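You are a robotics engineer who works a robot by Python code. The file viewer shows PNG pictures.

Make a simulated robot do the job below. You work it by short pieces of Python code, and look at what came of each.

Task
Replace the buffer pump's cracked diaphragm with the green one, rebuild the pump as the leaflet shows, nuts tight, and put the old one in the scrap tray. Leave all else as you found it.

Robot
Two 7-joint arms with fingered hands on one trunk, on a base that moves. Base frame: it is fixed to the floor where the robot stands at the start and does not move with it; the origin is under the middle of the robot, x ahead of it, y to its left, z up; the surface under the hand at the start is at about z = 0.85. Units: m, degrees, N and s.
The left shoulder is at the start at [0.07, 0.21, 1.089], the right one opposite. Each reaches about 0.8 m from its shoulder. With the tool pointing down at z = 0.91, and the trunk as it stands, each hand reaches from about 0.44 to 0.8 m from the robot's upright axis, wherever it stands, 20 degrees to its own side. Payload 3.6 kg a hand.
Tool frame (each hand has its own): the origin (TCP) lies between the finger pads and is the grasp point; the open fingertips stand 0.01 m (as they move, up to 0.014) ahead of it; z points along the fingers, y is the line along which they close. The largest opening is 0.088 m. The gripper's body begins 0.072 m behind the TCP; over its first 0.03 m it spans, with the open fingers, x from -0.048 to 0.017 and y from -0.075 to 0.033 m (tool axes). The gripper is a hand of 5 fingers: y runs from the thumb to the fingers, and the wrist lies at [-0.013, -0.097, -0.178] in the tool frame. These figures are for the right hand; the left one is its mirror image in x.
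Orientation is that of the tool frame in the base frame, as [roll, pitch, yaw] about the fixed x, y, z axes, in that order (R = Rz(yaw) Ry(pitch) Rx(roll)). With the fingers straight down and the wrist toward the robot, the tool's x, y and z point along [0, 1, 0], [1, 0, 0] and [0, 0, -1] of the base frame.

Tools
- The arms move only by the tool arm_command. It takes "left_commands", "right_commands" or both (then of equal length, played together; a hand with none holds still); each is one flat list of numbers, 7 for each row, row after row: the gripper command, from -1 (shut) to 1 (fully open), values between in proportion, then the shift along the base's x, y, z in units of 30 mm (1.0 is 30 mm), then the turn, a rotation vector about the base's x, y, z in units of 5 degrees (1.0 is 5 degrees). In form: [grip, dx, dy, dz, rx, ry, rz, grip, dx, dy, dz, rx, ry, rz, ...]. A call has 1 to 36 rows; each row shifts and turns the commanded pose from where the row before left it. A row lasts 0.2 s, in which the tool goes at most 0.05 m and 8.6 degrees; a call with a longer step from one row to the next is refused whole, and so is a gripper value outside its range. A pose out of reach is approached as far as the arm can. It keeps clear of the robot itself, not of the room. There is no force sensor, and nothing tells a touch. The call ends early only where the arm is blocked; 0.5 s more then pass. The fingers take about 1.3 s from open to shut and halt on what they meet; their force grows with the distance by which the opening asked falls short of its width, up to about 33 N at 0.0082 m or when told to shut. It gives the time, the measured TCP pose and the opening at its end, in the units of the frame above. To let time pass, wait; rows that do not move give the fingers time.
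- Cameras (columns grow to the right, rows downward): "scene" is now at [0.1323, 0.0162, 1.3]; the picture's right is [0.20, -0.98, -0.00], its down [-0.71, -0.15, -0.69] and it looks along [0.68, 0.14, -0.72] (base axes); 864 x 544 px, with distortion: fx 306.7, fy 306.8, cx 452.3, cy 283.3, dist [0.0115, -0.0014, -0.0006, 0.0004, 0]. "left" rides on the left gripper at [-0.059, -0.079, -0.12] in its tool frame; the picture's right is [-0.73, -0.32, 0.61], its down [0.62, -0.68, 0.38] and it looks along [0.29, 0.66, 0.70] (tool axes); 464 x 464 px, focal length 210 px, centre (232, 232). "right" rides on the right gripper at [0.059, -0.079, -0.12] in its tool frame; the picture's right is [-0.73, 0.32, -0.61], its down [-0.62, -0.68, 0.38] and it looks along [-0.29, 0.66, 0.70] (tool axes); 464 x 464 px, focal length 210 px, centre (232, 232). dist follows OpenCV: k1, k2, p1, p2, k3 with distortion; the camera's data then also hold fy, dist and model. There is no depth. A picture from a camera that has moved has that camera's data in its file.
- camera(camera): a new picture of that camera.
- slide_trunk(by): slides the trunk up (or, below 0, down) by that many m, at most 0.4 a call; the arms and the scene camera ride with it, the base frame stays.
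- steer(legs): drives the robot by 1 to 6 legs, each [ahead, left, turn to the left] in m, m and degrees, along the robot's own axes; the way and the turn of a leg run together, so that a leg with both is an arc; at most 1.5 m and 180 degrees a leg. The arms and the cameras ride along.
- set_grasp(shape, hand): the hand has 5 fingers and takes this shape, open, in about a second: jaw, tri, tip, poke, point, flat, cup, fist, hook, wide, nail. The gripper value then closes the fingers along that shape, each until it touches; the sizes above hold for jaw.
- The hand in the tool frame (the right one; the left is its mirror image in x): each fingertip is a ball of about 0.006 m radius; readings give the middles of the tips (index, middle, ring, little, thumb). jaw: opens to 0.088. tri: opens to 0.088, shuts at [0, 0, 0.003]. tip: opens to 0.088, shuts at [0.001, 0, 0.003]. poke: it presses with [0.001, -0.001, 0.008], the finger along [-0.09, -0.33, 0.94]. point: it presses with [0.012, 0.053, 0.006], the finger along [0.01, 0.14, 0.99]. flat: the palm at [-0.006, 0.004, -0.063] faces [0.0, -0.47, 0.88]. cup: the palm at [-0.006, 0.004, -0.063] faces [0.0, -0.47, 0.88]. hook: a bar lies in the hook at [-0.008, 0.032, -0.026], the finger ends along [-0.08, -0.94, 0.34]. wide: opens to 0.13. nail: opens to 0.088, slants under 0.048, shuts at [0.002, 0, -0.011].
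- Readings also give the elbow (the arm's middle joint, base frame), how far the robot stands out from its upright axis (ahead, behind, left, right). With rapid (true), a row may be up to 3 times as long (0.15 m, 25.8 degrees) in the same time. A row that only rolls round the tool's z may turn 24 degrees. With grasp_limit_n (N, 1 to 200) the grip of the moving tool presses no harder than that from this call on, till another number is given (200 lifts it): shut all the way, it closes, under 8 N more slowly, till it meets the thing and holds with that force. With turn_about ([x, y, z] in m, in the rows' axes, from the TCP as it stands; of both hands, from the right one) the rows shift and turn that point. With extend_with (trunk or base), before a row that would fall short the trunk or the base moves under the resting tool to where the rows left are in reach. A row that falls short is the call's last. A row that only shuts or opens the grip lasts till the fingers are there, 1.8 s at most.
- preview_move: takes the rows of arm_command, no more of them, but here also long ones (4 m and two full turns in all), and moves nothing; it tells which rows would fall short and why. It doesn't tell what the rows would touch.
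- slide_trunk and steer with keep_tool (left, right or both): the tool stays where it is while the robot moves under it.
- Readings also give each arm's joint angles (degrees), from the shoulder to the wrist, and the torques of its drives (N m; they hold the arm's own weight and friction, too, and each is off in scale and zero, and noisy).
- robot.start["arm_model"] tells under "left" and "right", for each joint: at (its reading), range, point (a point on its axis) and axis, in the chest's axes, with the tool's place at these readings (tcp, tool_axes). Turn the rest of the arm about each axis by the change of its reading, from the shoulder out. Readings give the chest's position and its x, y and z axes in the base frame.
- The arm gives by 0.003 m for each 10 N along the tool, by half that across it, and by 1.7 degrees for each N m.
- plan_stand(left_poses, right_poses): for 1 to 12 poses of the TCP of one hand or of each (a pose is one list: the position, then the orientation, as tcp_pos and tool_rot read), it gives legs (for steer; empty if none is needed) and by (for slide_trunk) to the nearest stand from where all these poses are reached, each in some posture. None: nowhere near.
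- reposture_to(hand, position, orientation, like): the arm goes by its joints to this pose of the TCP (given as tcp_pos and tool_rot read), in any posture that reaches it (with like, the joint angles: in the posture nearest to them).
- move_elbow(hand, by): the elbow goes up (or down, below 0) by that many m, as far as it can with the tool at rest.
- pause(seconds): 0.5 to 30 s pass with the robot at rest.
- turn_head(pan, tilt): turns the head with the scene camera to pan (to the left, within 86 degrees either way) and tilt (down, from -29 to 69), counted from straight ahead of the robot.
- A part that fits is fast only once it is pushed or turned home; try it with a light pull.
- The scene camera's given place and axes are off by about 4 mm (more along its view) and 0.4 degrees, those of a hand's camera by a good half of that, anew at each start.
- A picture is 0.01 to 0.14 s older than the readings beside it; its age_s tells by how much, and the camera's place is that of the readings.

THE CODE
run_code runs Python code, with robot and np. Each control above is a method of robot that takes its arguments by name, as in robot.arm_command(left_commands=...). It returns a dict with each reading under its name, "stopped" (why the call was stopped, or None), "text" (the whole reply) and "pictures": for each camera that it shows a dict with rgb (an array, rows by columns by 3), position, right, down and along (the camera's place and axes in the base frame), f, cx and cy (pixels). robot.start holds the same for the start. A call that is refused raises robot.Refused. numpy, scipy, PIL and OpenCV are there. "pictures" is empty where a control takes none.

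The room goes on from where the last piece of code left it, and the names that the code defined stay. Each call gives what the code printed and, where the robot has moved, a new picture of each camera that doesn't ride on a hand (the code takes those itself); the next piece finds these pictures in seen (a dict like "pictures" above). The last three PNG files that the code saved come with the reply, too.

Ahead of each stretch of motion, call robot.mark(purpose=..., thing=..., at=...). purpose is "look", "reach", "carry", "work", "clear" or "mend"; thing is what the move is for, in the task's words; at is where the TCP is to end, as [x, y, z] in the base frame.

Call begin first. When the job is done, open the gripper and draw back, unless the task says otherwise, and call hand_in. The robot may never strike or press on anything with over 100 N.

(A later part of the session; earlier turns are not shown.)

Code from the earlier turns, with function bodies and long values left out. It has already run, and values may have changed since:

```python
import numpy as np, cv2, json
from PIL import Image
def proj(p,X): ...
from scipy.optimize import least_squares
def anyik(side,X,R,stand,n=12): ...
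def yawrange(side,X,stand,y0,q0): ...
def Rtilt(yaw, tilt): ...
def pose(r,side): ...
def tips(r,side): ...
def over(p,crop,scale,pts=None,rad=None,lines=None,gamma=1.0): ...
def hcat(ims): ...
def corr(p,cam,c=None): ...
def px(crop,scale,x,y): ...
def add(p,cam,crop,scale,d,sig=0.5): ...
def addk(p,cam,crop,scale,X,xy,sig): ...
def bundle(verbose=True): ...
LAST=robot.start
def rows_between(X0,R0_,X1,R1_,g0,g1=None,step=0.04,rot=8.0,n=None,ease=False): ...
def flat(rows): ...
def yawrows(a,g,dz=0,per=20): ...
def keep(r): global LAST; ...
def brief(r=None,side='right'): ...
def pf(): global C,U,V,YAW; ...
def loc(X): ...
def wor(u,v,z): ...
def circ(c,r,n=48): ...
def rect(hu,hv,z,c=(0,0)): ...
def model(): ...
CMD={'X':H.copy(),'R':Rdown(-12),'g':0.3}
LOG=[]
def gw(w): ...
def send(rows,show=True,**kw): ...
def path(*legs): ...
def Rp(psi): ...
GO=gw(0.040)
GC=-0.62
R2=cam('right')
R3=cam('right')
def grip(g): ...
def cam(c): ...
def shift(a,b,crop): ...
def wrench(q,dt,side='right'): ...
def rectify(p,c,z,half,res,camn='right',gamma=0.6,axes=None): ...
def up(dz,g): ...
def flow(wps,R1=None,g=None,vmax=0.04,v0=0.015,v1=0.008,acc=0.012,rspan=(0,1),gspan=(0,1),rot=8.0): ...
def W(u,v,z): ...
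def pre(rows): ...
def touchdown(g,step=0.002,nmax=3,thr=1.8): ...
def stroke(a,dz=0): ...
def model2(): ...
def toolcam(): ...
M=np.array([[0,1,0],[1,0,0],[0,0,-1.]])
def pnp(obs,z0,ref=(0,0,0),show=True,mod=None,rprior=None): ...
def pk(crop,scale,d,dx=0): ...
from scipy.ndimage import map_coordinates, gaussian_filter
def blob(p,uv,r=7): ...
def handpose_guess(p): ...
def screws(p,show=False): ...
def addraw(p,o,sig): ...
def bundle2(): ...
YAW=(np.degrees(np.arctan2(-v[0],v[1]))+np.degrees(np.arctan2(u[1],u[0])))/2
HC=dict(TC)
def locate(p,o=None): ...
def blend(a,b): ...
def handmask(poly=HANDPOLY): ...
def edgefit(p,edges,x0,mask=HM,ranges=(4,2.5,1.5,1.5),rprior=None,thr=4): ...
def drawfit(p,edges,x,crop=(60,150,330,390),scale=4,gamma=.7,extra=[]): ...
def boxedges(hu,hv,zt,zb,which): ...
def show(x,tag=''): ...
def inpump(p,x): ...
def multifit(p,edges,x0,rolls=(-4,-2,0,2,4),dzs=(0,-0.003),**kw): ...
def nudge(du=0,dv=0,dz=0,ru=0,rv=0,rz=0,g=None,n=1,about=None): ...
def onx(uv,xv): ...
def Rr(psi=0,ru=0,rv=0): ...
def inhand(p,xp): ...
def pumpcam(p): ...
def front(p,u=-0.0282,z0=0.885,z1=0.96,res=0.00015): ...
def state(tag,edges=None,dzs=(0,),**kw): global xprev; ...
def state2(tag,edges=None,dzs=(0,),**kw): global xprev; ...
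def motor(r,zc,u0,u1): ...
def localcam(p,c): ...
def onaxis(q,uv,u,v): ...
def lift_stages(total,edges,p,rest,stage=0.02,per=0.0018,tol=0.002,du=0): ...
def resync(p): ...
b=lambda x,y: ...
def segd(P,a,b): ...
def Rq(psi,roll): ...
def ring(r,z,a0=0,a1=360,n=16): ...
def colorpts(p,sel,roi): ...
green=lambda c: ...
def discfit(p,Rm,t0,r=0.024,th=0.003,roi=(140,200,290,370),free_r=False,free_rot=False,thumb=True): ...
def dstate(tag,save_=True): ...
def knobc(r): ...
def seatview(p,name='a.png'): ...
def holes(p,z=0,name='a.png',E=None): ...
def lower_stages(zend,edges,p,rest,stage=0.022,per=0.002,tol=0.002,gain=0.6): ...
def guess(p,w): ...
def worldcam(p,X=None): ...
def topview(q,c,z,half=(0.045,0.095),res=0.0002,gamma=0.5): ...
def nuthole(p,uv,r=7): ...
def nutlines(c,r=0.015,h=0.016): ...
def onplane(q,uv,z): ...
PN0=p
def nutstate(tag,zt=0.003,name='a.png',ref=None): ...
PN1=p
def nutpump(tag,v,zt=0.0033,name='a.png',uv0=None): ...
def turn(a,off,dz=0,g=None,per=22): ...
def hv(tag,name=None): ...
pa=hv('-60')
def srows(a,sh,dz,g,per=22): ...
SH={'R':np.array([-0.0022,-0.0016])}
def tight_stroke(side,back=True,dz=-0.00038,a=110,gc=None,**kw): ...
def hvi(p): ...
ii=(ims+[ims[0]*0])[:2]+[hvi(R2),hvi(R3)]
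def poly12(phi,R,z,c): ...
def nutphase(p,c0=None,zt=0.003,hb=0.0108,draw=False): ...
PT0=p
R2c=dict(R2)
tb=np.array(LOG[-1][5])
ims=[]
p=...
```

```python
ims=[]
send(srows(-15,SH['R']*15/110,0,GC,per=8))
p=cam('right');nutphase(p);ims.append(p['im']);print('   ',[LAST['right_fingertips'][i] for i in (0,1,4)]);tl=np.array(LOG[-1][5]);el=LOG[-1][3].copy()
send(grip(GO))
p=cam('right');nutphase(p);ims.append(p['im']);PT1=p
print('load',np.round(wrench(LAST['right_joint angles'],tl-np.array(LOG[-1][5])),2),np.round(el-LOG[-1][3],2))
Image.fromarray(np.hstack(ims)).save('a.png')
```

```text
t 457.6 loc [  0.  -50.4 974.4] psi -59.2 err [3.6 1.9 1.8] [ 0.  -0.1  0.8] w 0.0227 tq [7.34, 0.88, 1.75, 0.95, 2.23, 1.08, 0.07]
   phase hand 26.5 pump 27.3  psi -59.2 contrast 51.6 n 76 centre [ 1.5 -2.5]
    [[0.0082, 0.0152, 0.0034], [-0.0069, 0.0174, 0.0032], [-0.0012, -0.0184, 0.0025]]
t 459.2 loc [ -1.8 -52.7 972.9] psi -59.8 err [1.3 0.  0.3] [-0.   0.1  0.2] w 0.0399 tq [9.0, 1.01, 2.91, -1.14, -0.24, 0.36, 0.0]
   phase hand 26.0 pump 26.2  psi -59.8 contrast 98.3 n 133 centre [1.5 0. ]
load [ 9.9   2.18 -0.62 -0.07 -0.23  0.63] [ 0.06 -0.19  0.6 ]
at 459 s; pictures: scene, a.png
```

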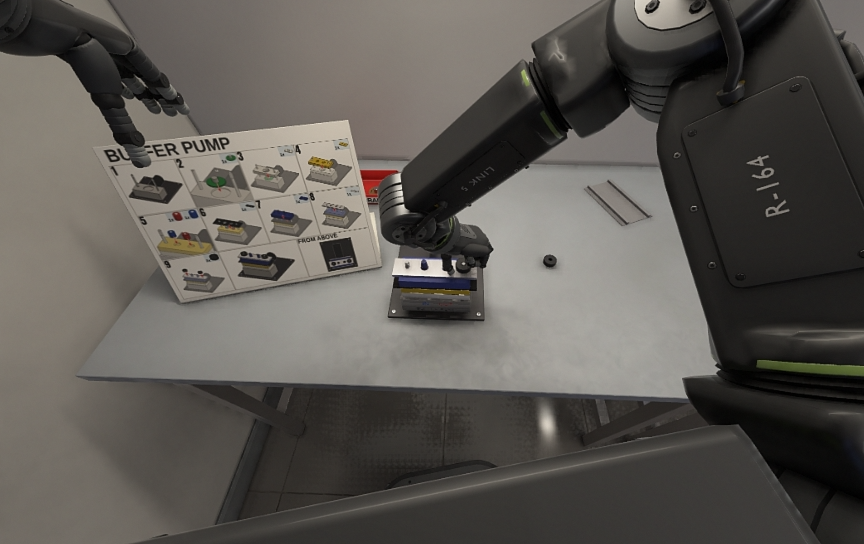

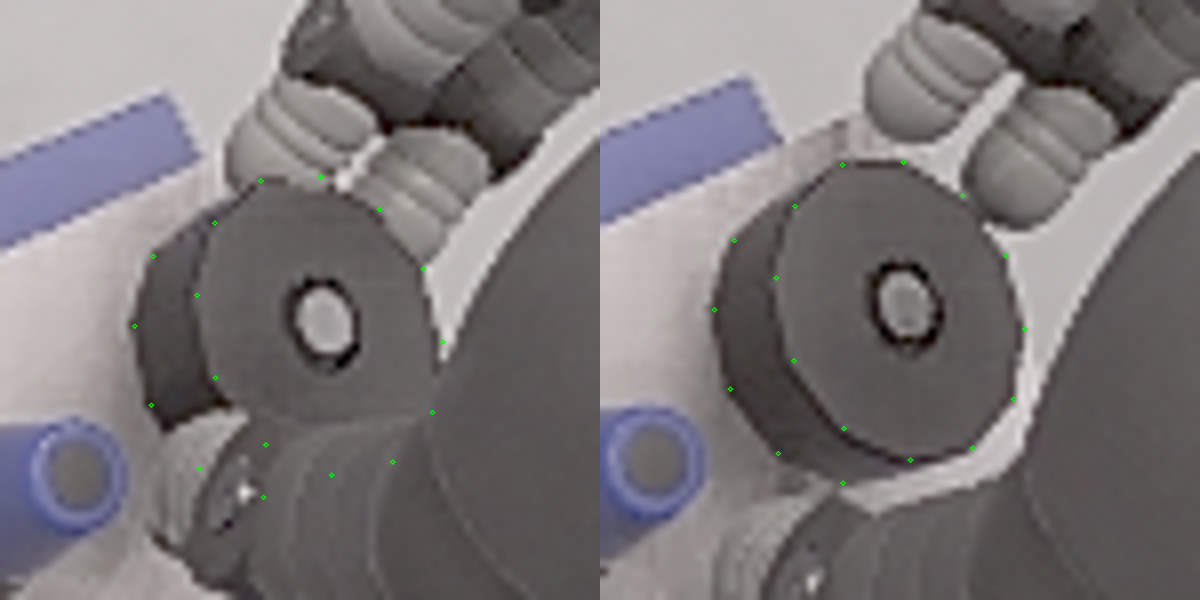

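```python
for l in LOG[:8]: print('%.1f'%l[0],np.round(l[2]*1000,1),np.round(l[3],1),l[4],l[5])
for l in LOG[23:27]: print('%.1f'%l[0],np.round(l[2]*1000,1),np.round(l[3],1),l[4],l[5])
def tipdepth(p,c0=(0,0.001),zt=0.003):
    """height of the stud's tip over the nut's top face, mm"""
    img=255*(p['rgb'].mean(2)/255.)**0.7
    def edgepts(c,z,A,r0,r1,sg,thr):
        out=[]
        for a in A:
            e=np.array([np.cos(np.radians(a)),np.sin(np.radians(a)),0]);rr=np.arange(r0,r1,0.00005)
            uv=proj(HC,np.array([c[0],c[1],z])+rr[:,None]*e);pr=map_coordinates(img,uv[:,::-1].T,order=3);g=sg*(pr[10:]-pr[:-10]);j=np.argmax(g)
            if 0<j<len(g)-1 and g[j]>thr: out.append(np.array(c[:2])+rr[j+5]*e[:2])
        return np.array(out)
    def cfit(P_,c,r): return least_squares(lambda x:(np.hypot(*(P_-x[:2]).T)-x[2])*1000,[c[0],c[1],r],x_scale=.001,loss='cauchy',f_scale=0.25).x
    c=np.array(c0)
    for it in range(2):
        P1=edgepts(c,zt,np.arange(-110,60,3),0.012,0.017,1,5);P2=edgepts(c,zt,np.arange(80,200,3),0.0125,0.016,-1,2)
        o=cfit(np.vstack([P1,P2]),c,0.0143);c=o[:2]
    s=c.copy()
    for it in range(3):
        t=cfit(edgepts(s,zt,np.arange(0,360,10),0.0015,0.0045,-1,5),s,0.003);s=t[:2]
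    h=c.copy()
    for it in range(2):
        k=cfit(edgepts(h,zt,np.arange(0,360,10),0.0036,0.006,1,3),h,0.0045);h=k[:2]
    d=(np.r_[c,zt]-HC['position']);d=d[:2]/-d[2]
    print('outer',np.round(o*1000,2),'hole',np.round(k*1000,2),'tip',np.round(t*1000,2),'height vs outer %.2f vs hole %.2f'%((s-c)@d/(d@d)*1000,(s-h)@d/(d@d)*1000))
tipdepth(R2,(0,0.001));tipdepth(PT0,(-0.0005,0.002));tipdepth(PT1,(0.0015,0))
for k in ('R1','R3','R4','R5','R6','RL0'):
    pp=globals()[k];print(k,pp.get('r',{}).get('right_tool_rot'),pp.get('r',{}).get('time'))
Image.fromarray(np.vstack([np.hstack([cv2.resize(hvi(globals()[k]),(400,400)) for k in ks]) for ks in (('R3','R4','R5'),('R6','RL0','R2'))])).save('a.png')
```

```text
12.5 [-1.6  1.   0.8] [-0.1  0.3  0.3] 0.0392 [9.3, 1.35, 2.79, -1.0, -0.27, 0.36, 0.03]
13.7 [0.3 1.  1. ] [-0.1  0.2  0.4] 0.0201 [9.38, 1.53, 2.27, -0.7, 0.15, 0.79, -0.02]
14.8 [0.2 0.2 2. ] [-0.3  0.1 -0.2] 0.0221 [8.45, 1.01, 2.23, -0.28, -0.14, 0.25, -0.01]
16.4 [-0.8  0.2  1.5] [-0.2 -0.2 -0.1] 0.0211 [7.22, -1.24, 3.49, 0.62, 0.26, -0.12, 0.02]
21.6 [-0.6 -2.5  0.9] [ 0.1 -0.1  0. ] 0.0211 [6.43, -2.23, 4.09, 1.37, 0.6, -0.57, 0.04]
26.3 [ 1.5 -2.8  1.1] [-0.1  0.   0.1] 0.0216 [6.21, -2.51, 3.9, 2.08, 0.97, -0.92, 0.07]
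39.1 [ 0.  -1.6  0.1] [-0.  -0.1  0. ] 0.0224 [7.32, -1.85, 4.31, 0.55, 0.17, -0.59, 0.04]
39.5 [ 0.3 -1.9 -2.5] [ 0.1 -0.1  0. ] 0.0217 [8.72, -1.57, 5.16, 1.35, 0.12, -0.53, 0.02]
84.0 [-2.6  0.4 -1.1] [0.1 0.1 0.2] 0.0401 [9.46, 2.08, 2.65, -1.77, -0.36, 0.33, -0.05]
86.8 [-0.4 -2.1  1.1] [ 0.  -0.4  0.2] 0.0214 [9.13, -0.52, 4.6, 0.22, 0.27, -0.68, 0.05]
100.6 [-0.7 -1.1  1.4] [-0.1 -0.   0.3] 0.0218 [9.19, -0.28, 4.04, 0.18, 0.22, -0.4, 0.04]
109.9 [ 0.3 -2.1  1.9] [-0.1 -0.2  0.3] 0.021 [9.37, -0.93, 4.36, 0.39, 0.37, -0.52, 0.01]
outer [ 0.05  1.17 14.18] hole [0.08 1.2  4.44] tip [0.01 1.1  3.17] height vs outer 0.00 vs hole 0.00
outer [-0.41  1.99 14.3 ] hole [-0.35  2.02  4.43] tip [-0.33  1.92  3.11] height vs outer 0.13 vs hole 0.09
outer [ 1.38  0.15 14.49] hole [1.36 0.01 4.45] tip [1.44 0.06 3.15] height vs outer 0.11 vs hole 0.04
R1 None None
R3 None None
R4 None None
R5 None None
R6 [-179.9, 0.0, 128.1] 73.7
RL0 [-179.9, 0.0, 30.6] 84.0
at 459 s; pictures: a.png
```

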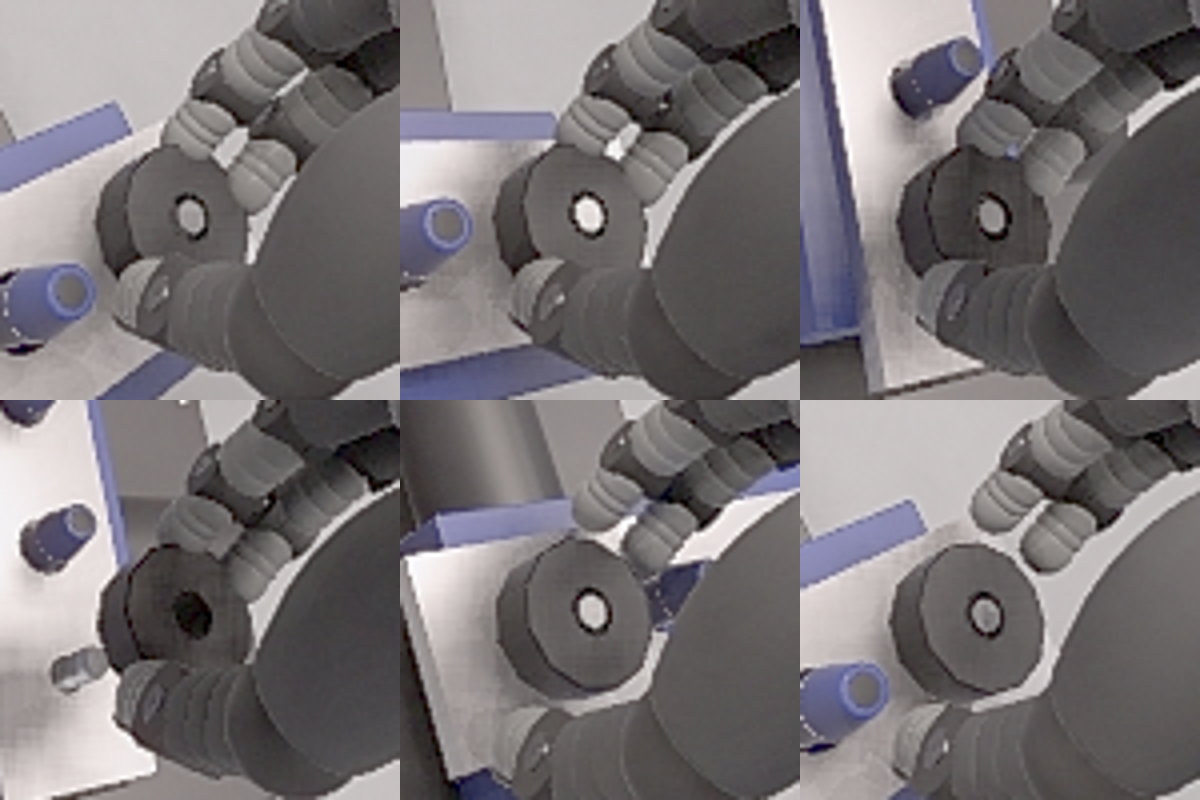

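```python
send(srows(60,-SH['R']*60/110,0,GO,per=21)+grip(GC))
tb=np.array(LOG[-1][5]);ims=[]
p=cam('right');nutphase(p);ims.append(p['im']);print('   ',[LAST['right_fingertips'][i] for i in (0,1,4)])
for i in range(3):
    send(srows(-20,SH['R']*20/110,0,GC,per=10))
    p=cam('right');nutphase(p);ims.append(p['im']);f=LAST['right_fingertips'];print('   ',[f[i] for i in (0,1,4)],np.round(wrench(LAST['right_joint angles'],np.array(LOG[-1][5])-tb),2))
    if f[4][0]<-0.007: break
ims+=[ims[0]*0]*(4-len(ims))
Image.fromarray(np.vstack([np.hstack(ims[:2]),np.hstack(ims[2:])])).resize((1000,1000),Image.LANCZOS).save('a.png')
```

```text
t 461.7 loc [  0.4 -52.3 975.4] psi 0.1 err [ 2.2 -0.7  2.8] [0.4 0.1 0.1] w 0.023 tq [8.98, -0.54, 3.2, -1.2, -0.84, 0.46, 0.01]
   phase hand 28.0 pump 28.1  psi 0.1 contrast 60.3 n 81 centre [ 1.  -0.5]
    [[0.0065, 0.0161, 0.0032], [-0.0074, 0.0174, 0.003], [0.0003, -0.0179, 0.002]]
t 462.7 loc [  0.6 -52.2 974.4] psi -19.6 err [ 2.9 -0.4  1.8] [ 0.3 -0.2  0.4] w 0.0211 tq [8.67, -0.25, 3.23, -1.52, -0.67, 0.45, 0.07]
   phase hand 15.0 pump 25.4  psi -19.6 contrast 76.9 n 92 centre [0.5 0. ]
    [[0.0076, 0.017, 0.0031], [-0.008, 0.0158, 0.0014], [-0.0032, -0.0187, 0.002]] [ 0.01 -0.06  0.29  0.   -0.08  0.11]
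t 463.7 loc [ -1.2 -53.3 974.8] psi -39.1 err [ 1.3 -0.9  2.2] [-0.1  0.1  0.9] w 0.0208 tq [9.54, 0.73, 3.86, -2.48, -1.15, 0.2, 0.29]
   phase hand 4.5 pump 25.4  psi -39.1 contrast 64.4 n 95 centre [0.5 0.5]
    [[0.0072, 0.0159, 0.0023], [-0.0062, 0.0162, 0.0032], [-0.0046, -0.0178, 0.0012]] [-2.75 -1.5  -0.13 -0.08 -0.08  0.24]
t 464.6 loc [ -4.  -54.3 974. ] psi -59.3 err [-1.1 -1.1  1.4] [-0.2 -0.2  0.7] w 0.0206 tq [11.0, 1.11, 3.42, -4.09, -2.41, 0.0, 0.27]
   phase hand 19.0 pump 19.7  psi -59.3 contrast 65.5 n 97 centre [0.  3.5]
    [[0.0065, 0.0173, 0.0025], [-0.0067, 0.0131, 0.0003], [-0.0067, -0.015, 0.0019]] [-8.7  -1.05  0.09 -0.08 -0.03 -0.01]
at 465 s; pictures: scene, a.png
```

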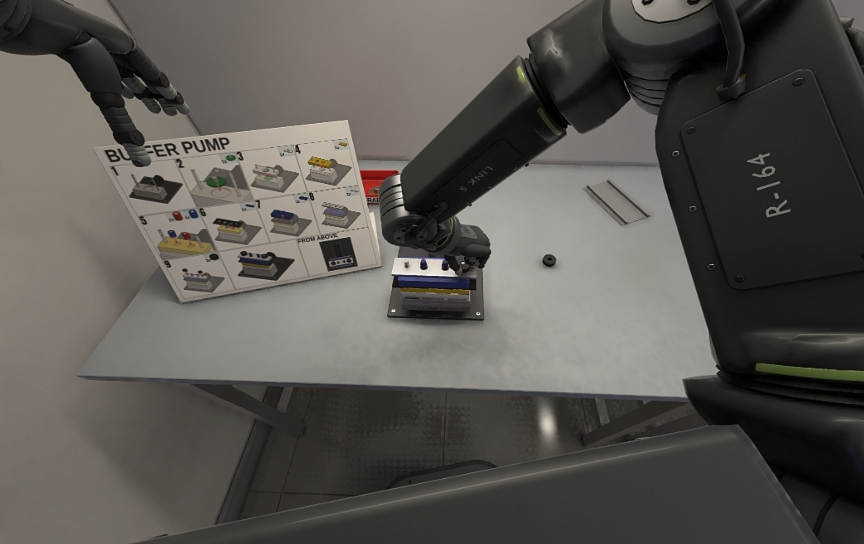

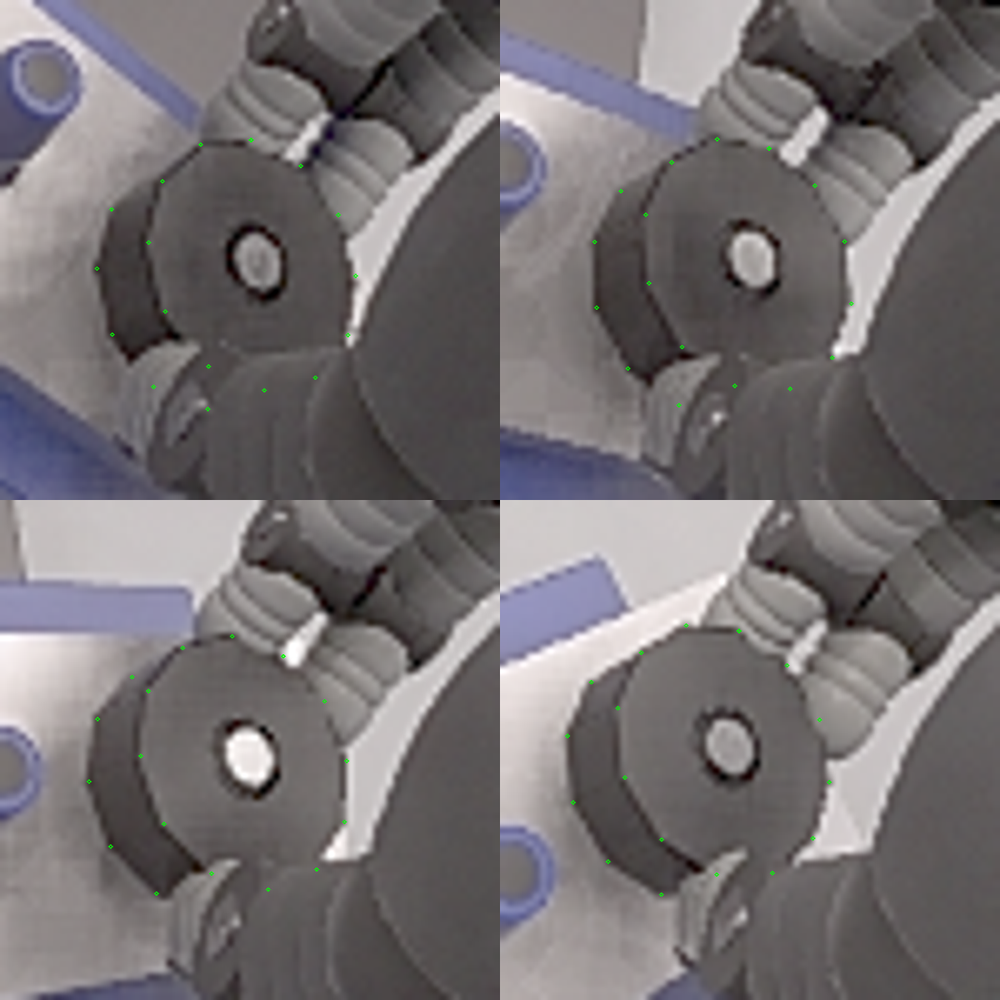

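```python
robot.mark(purpose="clear",thing="right nut",at=list(map(float,wor(0,-0.052,0.998))))
send(grip(GO))
p=cam('right');nutphase(p);PT2=p;tipdepth(p,(0.0015,0))
q=worldcam(PN1);uv=nuthole(PN1,(273.8,316.7),r=6);c=onplane(q,uv,0.865);print(uv,c*1000)
q=worldcam(PN0);print(proj(q,c[None]))
cL=np.array([0.1042,-0.2548])
if np.linalg.norm(c[:2]-cL)<0.005: cL=(cL+c[:2])/2
send(flow([CMD['X']+[0,0,0.024]],vmax=0.014,v0=0.005,v1=0.014,acc=0.005),show=False)
robot.mark(purpose="reach",thing="left nut",at=list(map(float,wor(*cL,0.862))))
rows=flow([wor(0.015,-0.085,1.008),wor(0.065,-0.185,0.995),wor(0.099,-0.246,0.94),wor(*cL,0.886)],R1=Rp(0),g=gw(0.046),vmax=0.035,v0=0.012,v1=0.006,acc=0.008,rspan=(0.0,0.9))
send(pre(rows))
p=cam('right');q=worldcam(p);uv=nuthole(p,proj(q,np.array([[*cL,0.865]]))[0]);c=onplane(q,uv,0.865);print(uv,c*1000)
Image.fromarray(over(q,(int(uv[0])-50,int(uv[1])-50,int(uv[0])+50,int(uv[1])+50),8,lines=nutlines(c,0.0143,0.011),gamma=0.6)).save('a.png');PN2=p
```

```text
t 466.5 loc [  0.1 -52.4 974.7] psi -59.7 err [ 3.3 -0.1  2.1] [-0.  -0.2  0.3] w 0.0393 tq [9.01, 1.28, 2.61, -1.08, -0.21, 0.36, 0.03]
   phase hand 20.0 pump 20.3  psi -59.7 contrast 100.9 n 141 centre [ 0.5 -0.5]
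outer [ 0.45 -0.58 14.38] hole [ 0.52 -0.6   4.48] tip [ 0.54 -0.65  3.17] height vs outer 0.13 vs hole 0.05
[273.6723 316.43  ] [ 109.9643 -257.4905  865.    ]
[[272.1664 321.6769]]
t 471.1 loc [ 106.8 -253.8  886.3] psi 0.3 err [2.7 0.4 0.3] [-0.2 -0.1  0.3] w 0.0441 tq [7.07, -1.82, 4.33, 0.45, -0.42, 0.04, 0.02]
[214.8738 274.4444] [ 108.6828 -257.8754  865.    ]
at 471 s; pictures: scene, a.png
```

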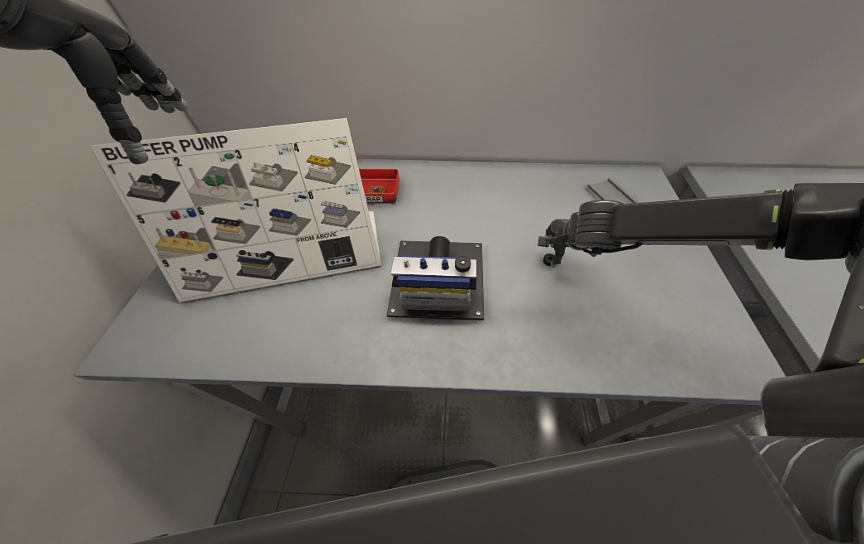

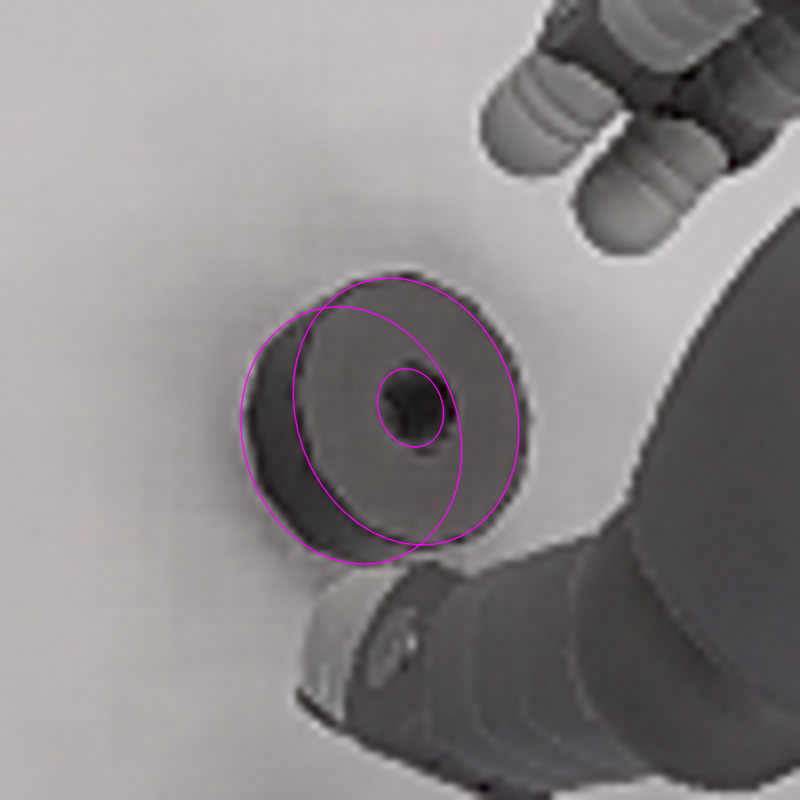

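```python
send(flow([wor(0.1078,-0.2583,0.875),wor(0.1079,-0.2584,0.8617)],g=GO,vmax=0.012,v0=0.006,v1=0.003,acc=0.003,gspan=(0.4,1)))
p=nutstate('open',name='b.png')
e=p['c'][:2]-np.array([0.0013,-0.0003])
if np.abs(e).max()<0.004:
    send((nudge(du=e[0]*0.7,dv=e[1]*0.7) if np.abs(e).max()>0.0012 else [])+grip(GC)*2,grasp_limit_n=12)
    p=nutstate('shut',name=None)
    robot.mark(purpose="carry",thing="left nut",at=list(map(float,wor(0,0.052,0.978))))
    send(flow([CMD['X']+[0,0,0.025]],vmax=0.012,v0=0.003,v1=0.01,acc=0.003))
    p=nutstate('lifted');PN3=p
```

```text
t 472.4 loc [ 110.3 -257.7  863.8] psi 0.3 err [2.5 0.2 2.1] [-0.1  0.   0.3] w 0.0396 tq [7.47, -0.85, 4.12, 0.16, -0.46, 0.01, 0.03]
open uv [227.1 267.3] hand [1.3 0.7 3. ] tips-> [ 0.8 -1.6 25.6] [[0.006, 0.0253, 0.0033], [-0.0065, 0.026, 0.0034], [-0.0006, -0.0258, 0.0028]]
t 474.0 loc [ 110.3 -257.8  863.9] psi 0.2 err [2.5 0.1 2.2] [-0.1 -0.1  0.2] w 0.0225 tq [7.78, -0.73, 4.07, 0.39, -0.44, -0.03, -0.01]
shut uv [227.  266.6] hand [1.7 1.  3. ] tips-> [ 0.4  2.4 17.8] [[0.0079, 0.0173, 0.0026], [-0.0067, 0.0157, 0.0033], [-0.0002, -0.0182, 0.0019]]
t 475.4 loc [ 111.4 -257.   888.3] psi 0.2 err [3.7 0.6 1.6] [-0.2 -0.1  0.2] w 0.0241 tq [8.12, -0.53, 4.25, 0.61, -0.33, -0.02, -0.01]
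lifted uv [227.3 267.1] hand [1.5 0.6 3. ] tips-> [ 0.4  1.4 17.8] [[0.0064, 0.0175, 0.0033], [-0.0078, 0.0157, 0.0028], [0.0004, -0.0184, 0.0016]]
at 475 s; pictures: scene, b.png, a.png
```

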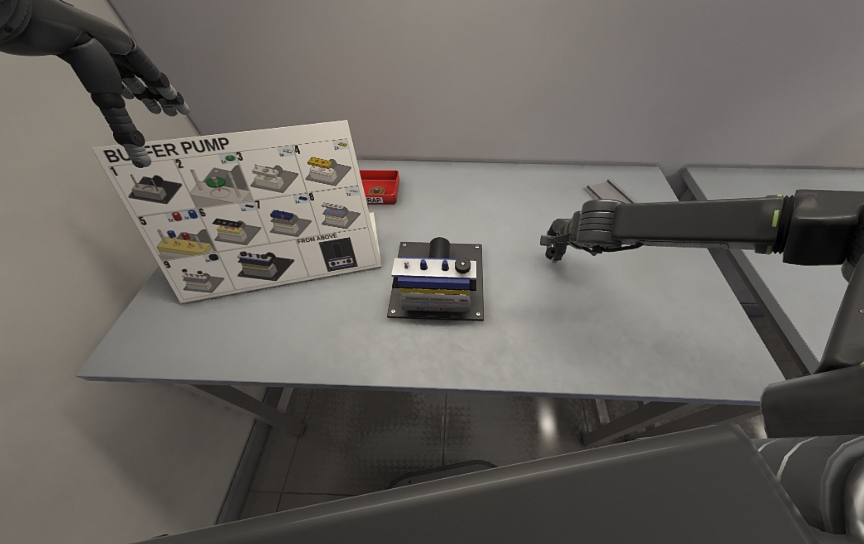

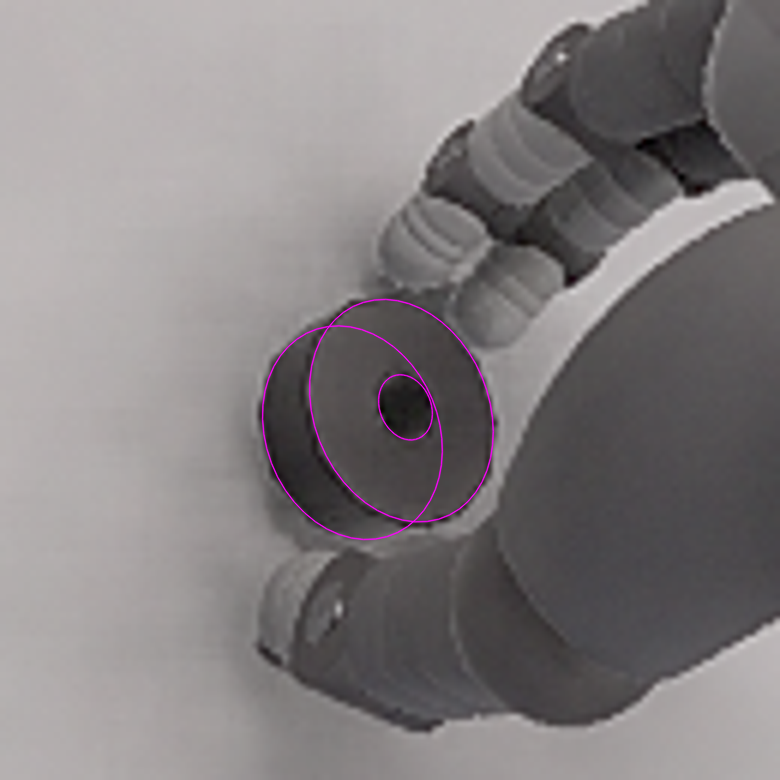

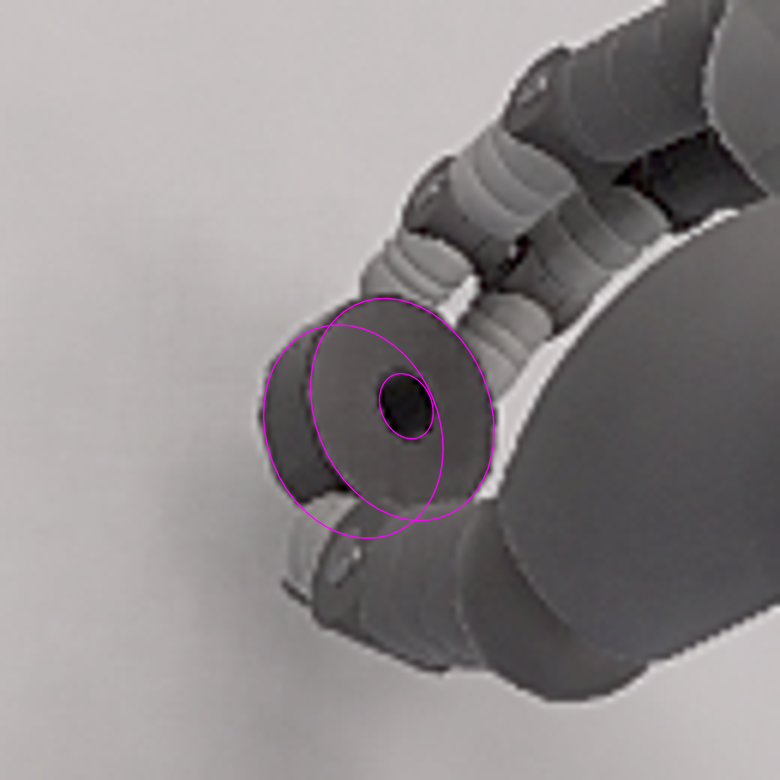

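```python
rows=flow([wor(0.1,-0.245,0.94),wor(0.065,-0.17,0.998),wor(0.02,-0.04,1.014),wor(0.001,0.04,1.008),wor(-0.0005,0.0503,0.9945)],R1=Rp(62),vmax=0.032,v0=0.008,v1=0.003,acc=0.006,rspan=(0.2,0.92))
send(pre(rows))
p=nutpump('hover',0.052,zt=0.003)
```

```text
t 479.7 loc [  1.9  51.1 994.6] psi 62.4 err [2.6 0.3 0.1] [ 0.  -0.1  0.4] w 0.0237 tq [9.48, -0.13, 4.67, -0.23, -0.23, -0.26, -0.01]
hover hand [ -0.   50.3 995. ] [-0.1 -0.1 62.5] ['FL', 'BR'] uv [227.4 266.1] nut [  0.3  52.7 998. ] onaxis [ -0.2  52.4 998.6]
    [[0.0064, 0.0175, 0.0033], [-0.0067, 0.0159, 0.0031], [-0.0004, -0.0179, 0.0015]]
at 480 s; pictures: scene, a.png
```

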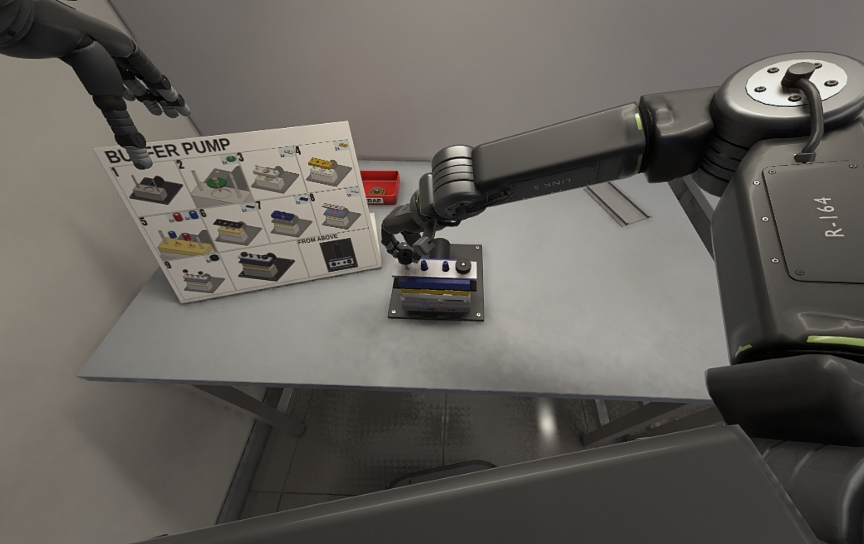

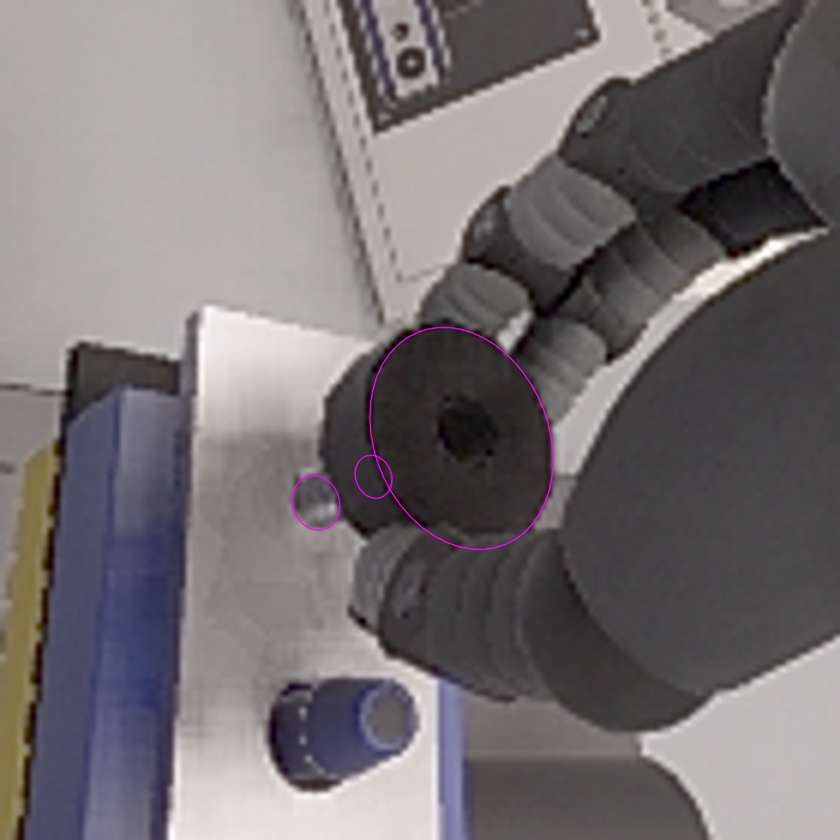

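```python
send(nudge(du=-0.0003,dv=-0.0009,dz=-0.003)+nudge(dz=-0.007,n=4))
p=nutpump('on tip',0.052,zt=0.003,name='b.png');tb=np.array(LOG[-1][5])
e=np.clip(np.array([0,0.052])-p['c'][:2],-0.0012,0.0012);print(e*1000)
if p['h'][2]<0.9875:
    send(nudge(du=e[0]*0.8,dv=e[1]*0.8,dz=-0.001)+nudge(dz=-(p['h'][2]-0.9775)+0.001,n=4))
    p=nutpump('thread',0.052,zt=0.003);print('dF',wrench(LAST['right_joint angles'],np.array(LOG[-1][5])-tb)[:3])
```

```text
t 481.3 loc [  2.2  50.5 985.9] psi 62.4 err [3.1 0.5 1.4] [-0.1 -0.1  0.4] w 0.0238 tq [9.14, 0.07, 4.13, 0.03, -0.25, -0.24, 0.1]
on tip hand [  0.7  50.  985. ] [-0.1 -0.1 62.5] ['FL', 'BR'] uv [227.3 266.2] nut [  0.9  52.4 988. ] onaxis [  0.   51.9 989.2]
    [[0.0064, 0.0175, 0.0033], [-0.0067, 0.0159, 0.0031], [-0.0004, -0.0179, 0.0015]]
[-0.9247 -0.3604]
t 482.8 loc [  2.4  50.3 978.3] psi 62.4 err [4.1 0.3 1.3] [ 0.  -0.1  0.4] w 0.0225 tq [8.95, -0.59, 4.13, 0.04, -0.26, -0.09, -0.03]
thread hand [  0.8  49.6 977.8] [-0.1 -0.1 62.5] ['FL', 'BR'] uv [227.7 266.1] nut [  1.3  52.1 980.8] onaxis [  0.2  51.6 982.3]
    [[0.0064, 0.0175, 0.0033], [-0.0067, 0.0159, 0.0031], [-0.0004, -0.0179, 0.0015]]
dF [0.3438 0.5302 0.0014]
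at 483 s; pictures: scene, b.png, a.png
```

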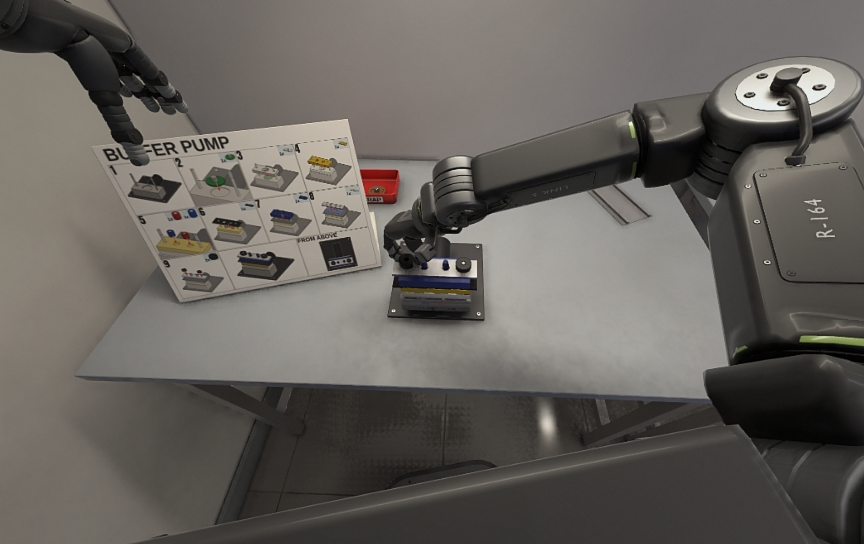

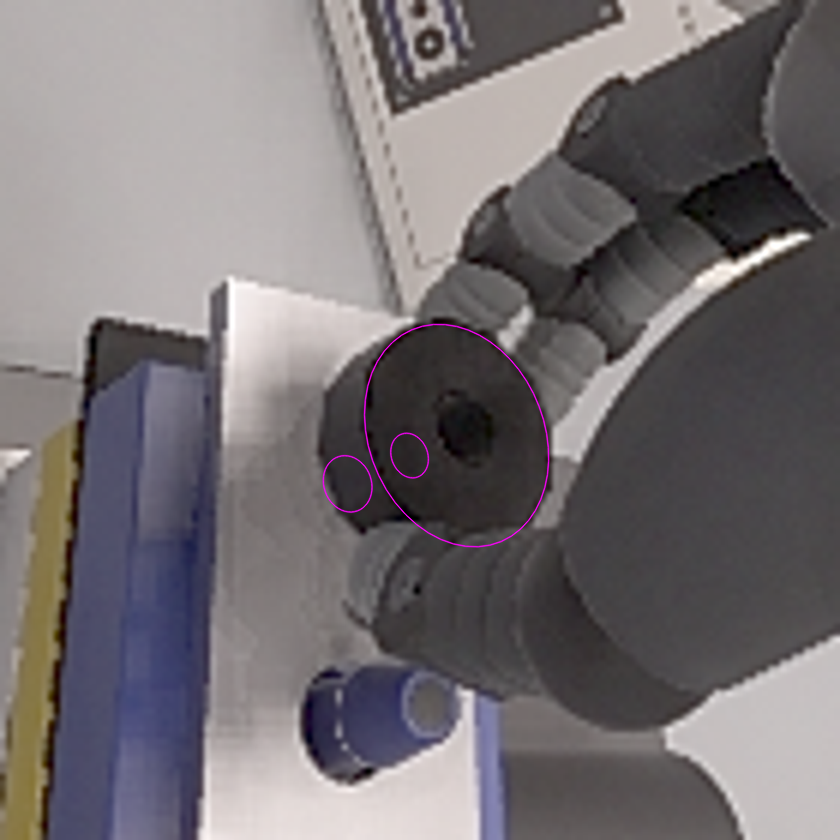

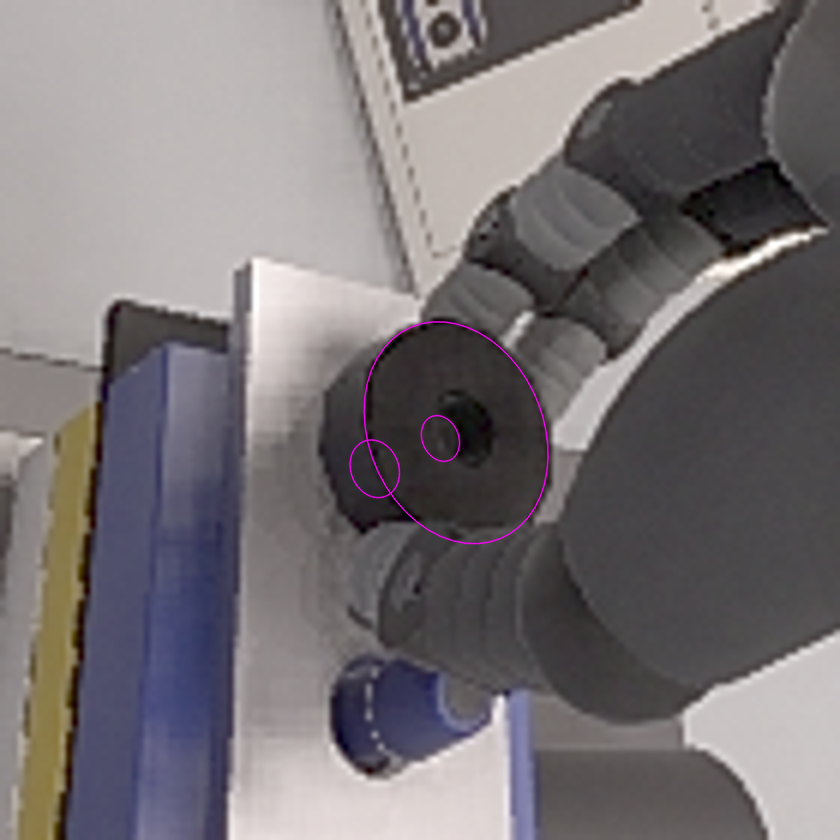

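```python
robot.mark(purpose="work",thing="left nut",at=list(map(float,wor(0,0.052,0.9745))))
send(nudge(dz=-0.0016)+srows(-110,(-0.0018,0.001),-0.0004,GC))
tl=np.array(LOG[-1][5]);p1=hv('')
send(grip(GO));p2=hv('');nutphase(p2,zt=0.005)
print('load',np.round(wrench(LAST['right_joint angles'],tl-np.array(LOG[-1][5])),2))
Image.fromarray(np.hstack([p1['im'],p2['im']])).save('a.png')
```

```text
t 484.6 loc [ -1.9  51.1 976. ] psi -47.6 err [1.6 0.6 1. ] [-0.  -0.1  0.4] w 0.0224 tq [10.18, 2.05, 2.37, -2.36, -0.93, 0.38, 0.1]
t 486.3 loc [ -0.2  50.8 977.1] psi -47.6 err [3.3 0.  2.1] [-0.1 -0.3  0.4] w 0.0397 tq [9.28, 2.03, 2.77, -1.31, -0.31, 0.36, 0.01]
   phase hand 13.0 pump 25.4  psi -47.6 contrast 80.3 n 114 centre [0. 1.]
load [-3.01 -0.06 -0.42  0.05  0.03 -0.01]
at 486 s; pictures: scene, a.png
```

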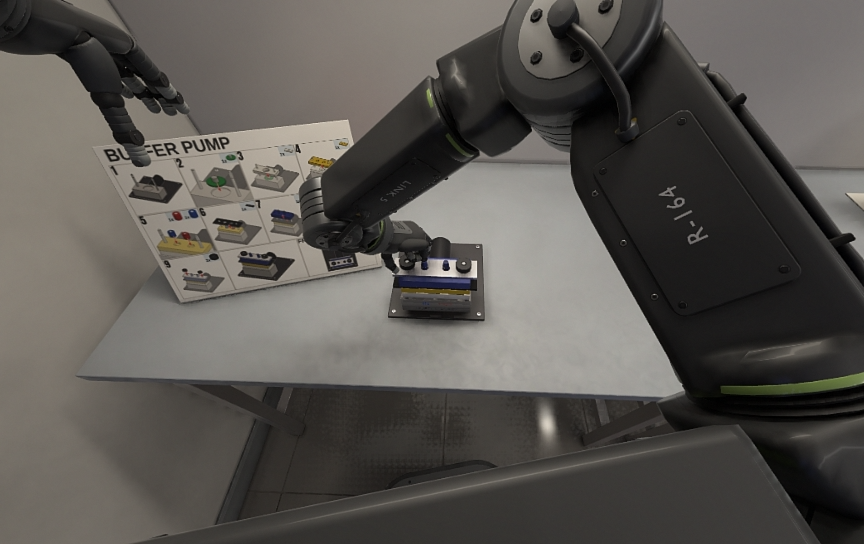

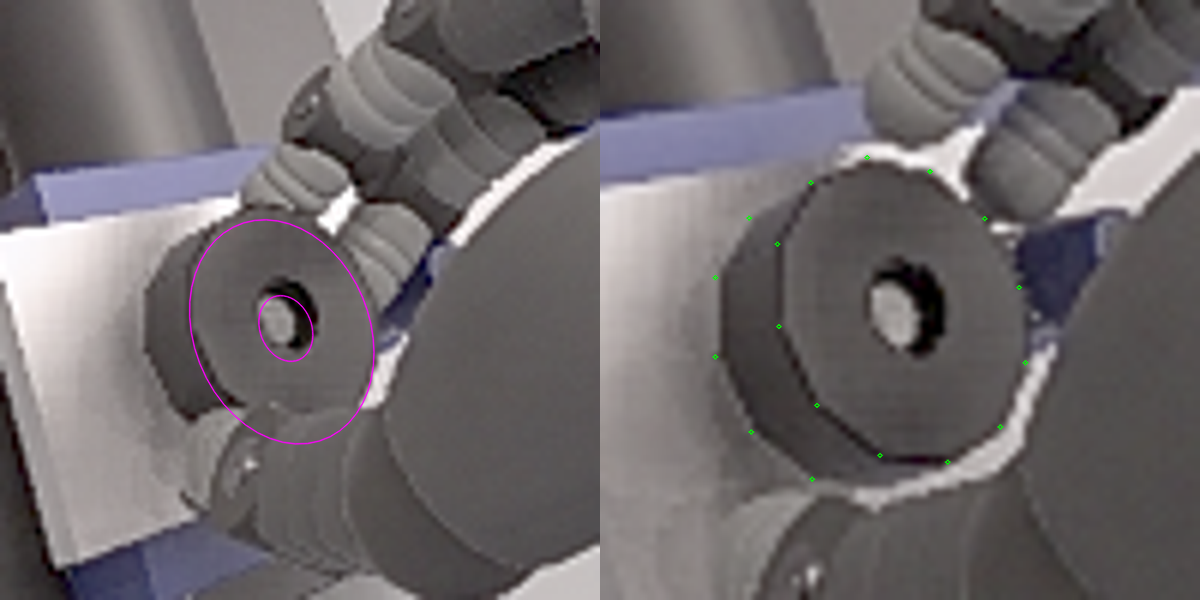

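```python
SH['L']=np.array([-0.0008,0.0003]);ims=[]
send(srows(110,-SH['L']+np.array([-0.0001,0.0012]),0.0002,GO)+grip(GC)+srows(-110,SH['L'],-0.0003,GC))
ims.append(hv('')['im']);print('   ',[LAST['right_fingertips'][i] for i in (0,1,4)])
for i in range(4):
    if abs(LAST['right_joint torques'][-1])>0.2: break
    tight_stroke('L',dz=-0.0003);ims.append(hv('')['im']);print('   ',[LAST['right_fingertips'][i] for i in (0,1,4)])
ims=[cv2.resize(i,(400,400),interpolation=cv2.INTER_AREA) for i in ims];ims+=[ims[0]*0]*(6-len(ims))
Image.fromarray(np.vstack([np.hstack(ims[:3]),np.hstack(ims[3:])])).save('a.png')
```

```text
t 490.3 loc [  0.8  52.3 975.8] psi -47.6 err [4.3 0.  0.9] [0.2 0.  0.4] w 0.023 tq [9.35, 1.87, 2.55, -1.38, -0.31, 0.35, 0.05]
    [[0.0088, 0.016, 0.0026], [-0.0072, 0.017, 0.003], [-0.0011, -0.0183, 0.0021]]
t 495.4 loc [ -0.8  49.9 975.1] psi -47.6 err [ 2.3 -2.   0.5] [ 0.1 -0.   0.4] w 0.0218 tq [9.92, 2.02, 2.62, -1.93, -0.68, 0.28, 0.09]
    [[0.0088, 0.016, 0.0026], [-0.0083, 0.0161, 0.0027], [-0.0019, -0.0187, 0.0025]]
t 500.2 loc [ -2.1  52.4 975.4] psi -47.5 err [1.5 0.7 1.1] [0.3 0.1 0.5] w 0.023 tq [9.94, 2.12, 2.72, -1.91, -0.99, 0.27, 0.1]
    [[0.0067, 0.0178, 0.0035], [-0.0081, 0.0167, 0.0019], [-0.0003, -0.0168, 0.002]]
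t 505.1 loc [ -0.5  53.8 974.1] psi -47.8 err [3.4 1.8 0.1] [ 0.  -0.1  0.2] w 0.0218 tq [9.59, 1.8, 2.39, -1.74, -0.15, 0.58, 0.03]
    [[0.0071, 0.0166, 0.002], [-0.0078, 0.0172, 0.0034], [-0.0003, -0.0183, 0.0021]]
t 510.1 loc [ -1.4  51.2 974.5] psi -47.7 err [ 2.  -0.6  0.8] [ 0.1 -0.1  0.3] w 0.0191 tq [10.33, 2.08, 3.22, -2.27, -0.79, 0.18, 0.09]
    [[0.0077, 0.0155, 0.0041], [-0.0079, 0.0165, 0.0034], [-0.0003, -0.0174, 0.0018]]
at 510 s; pictures: scene, a.png
```

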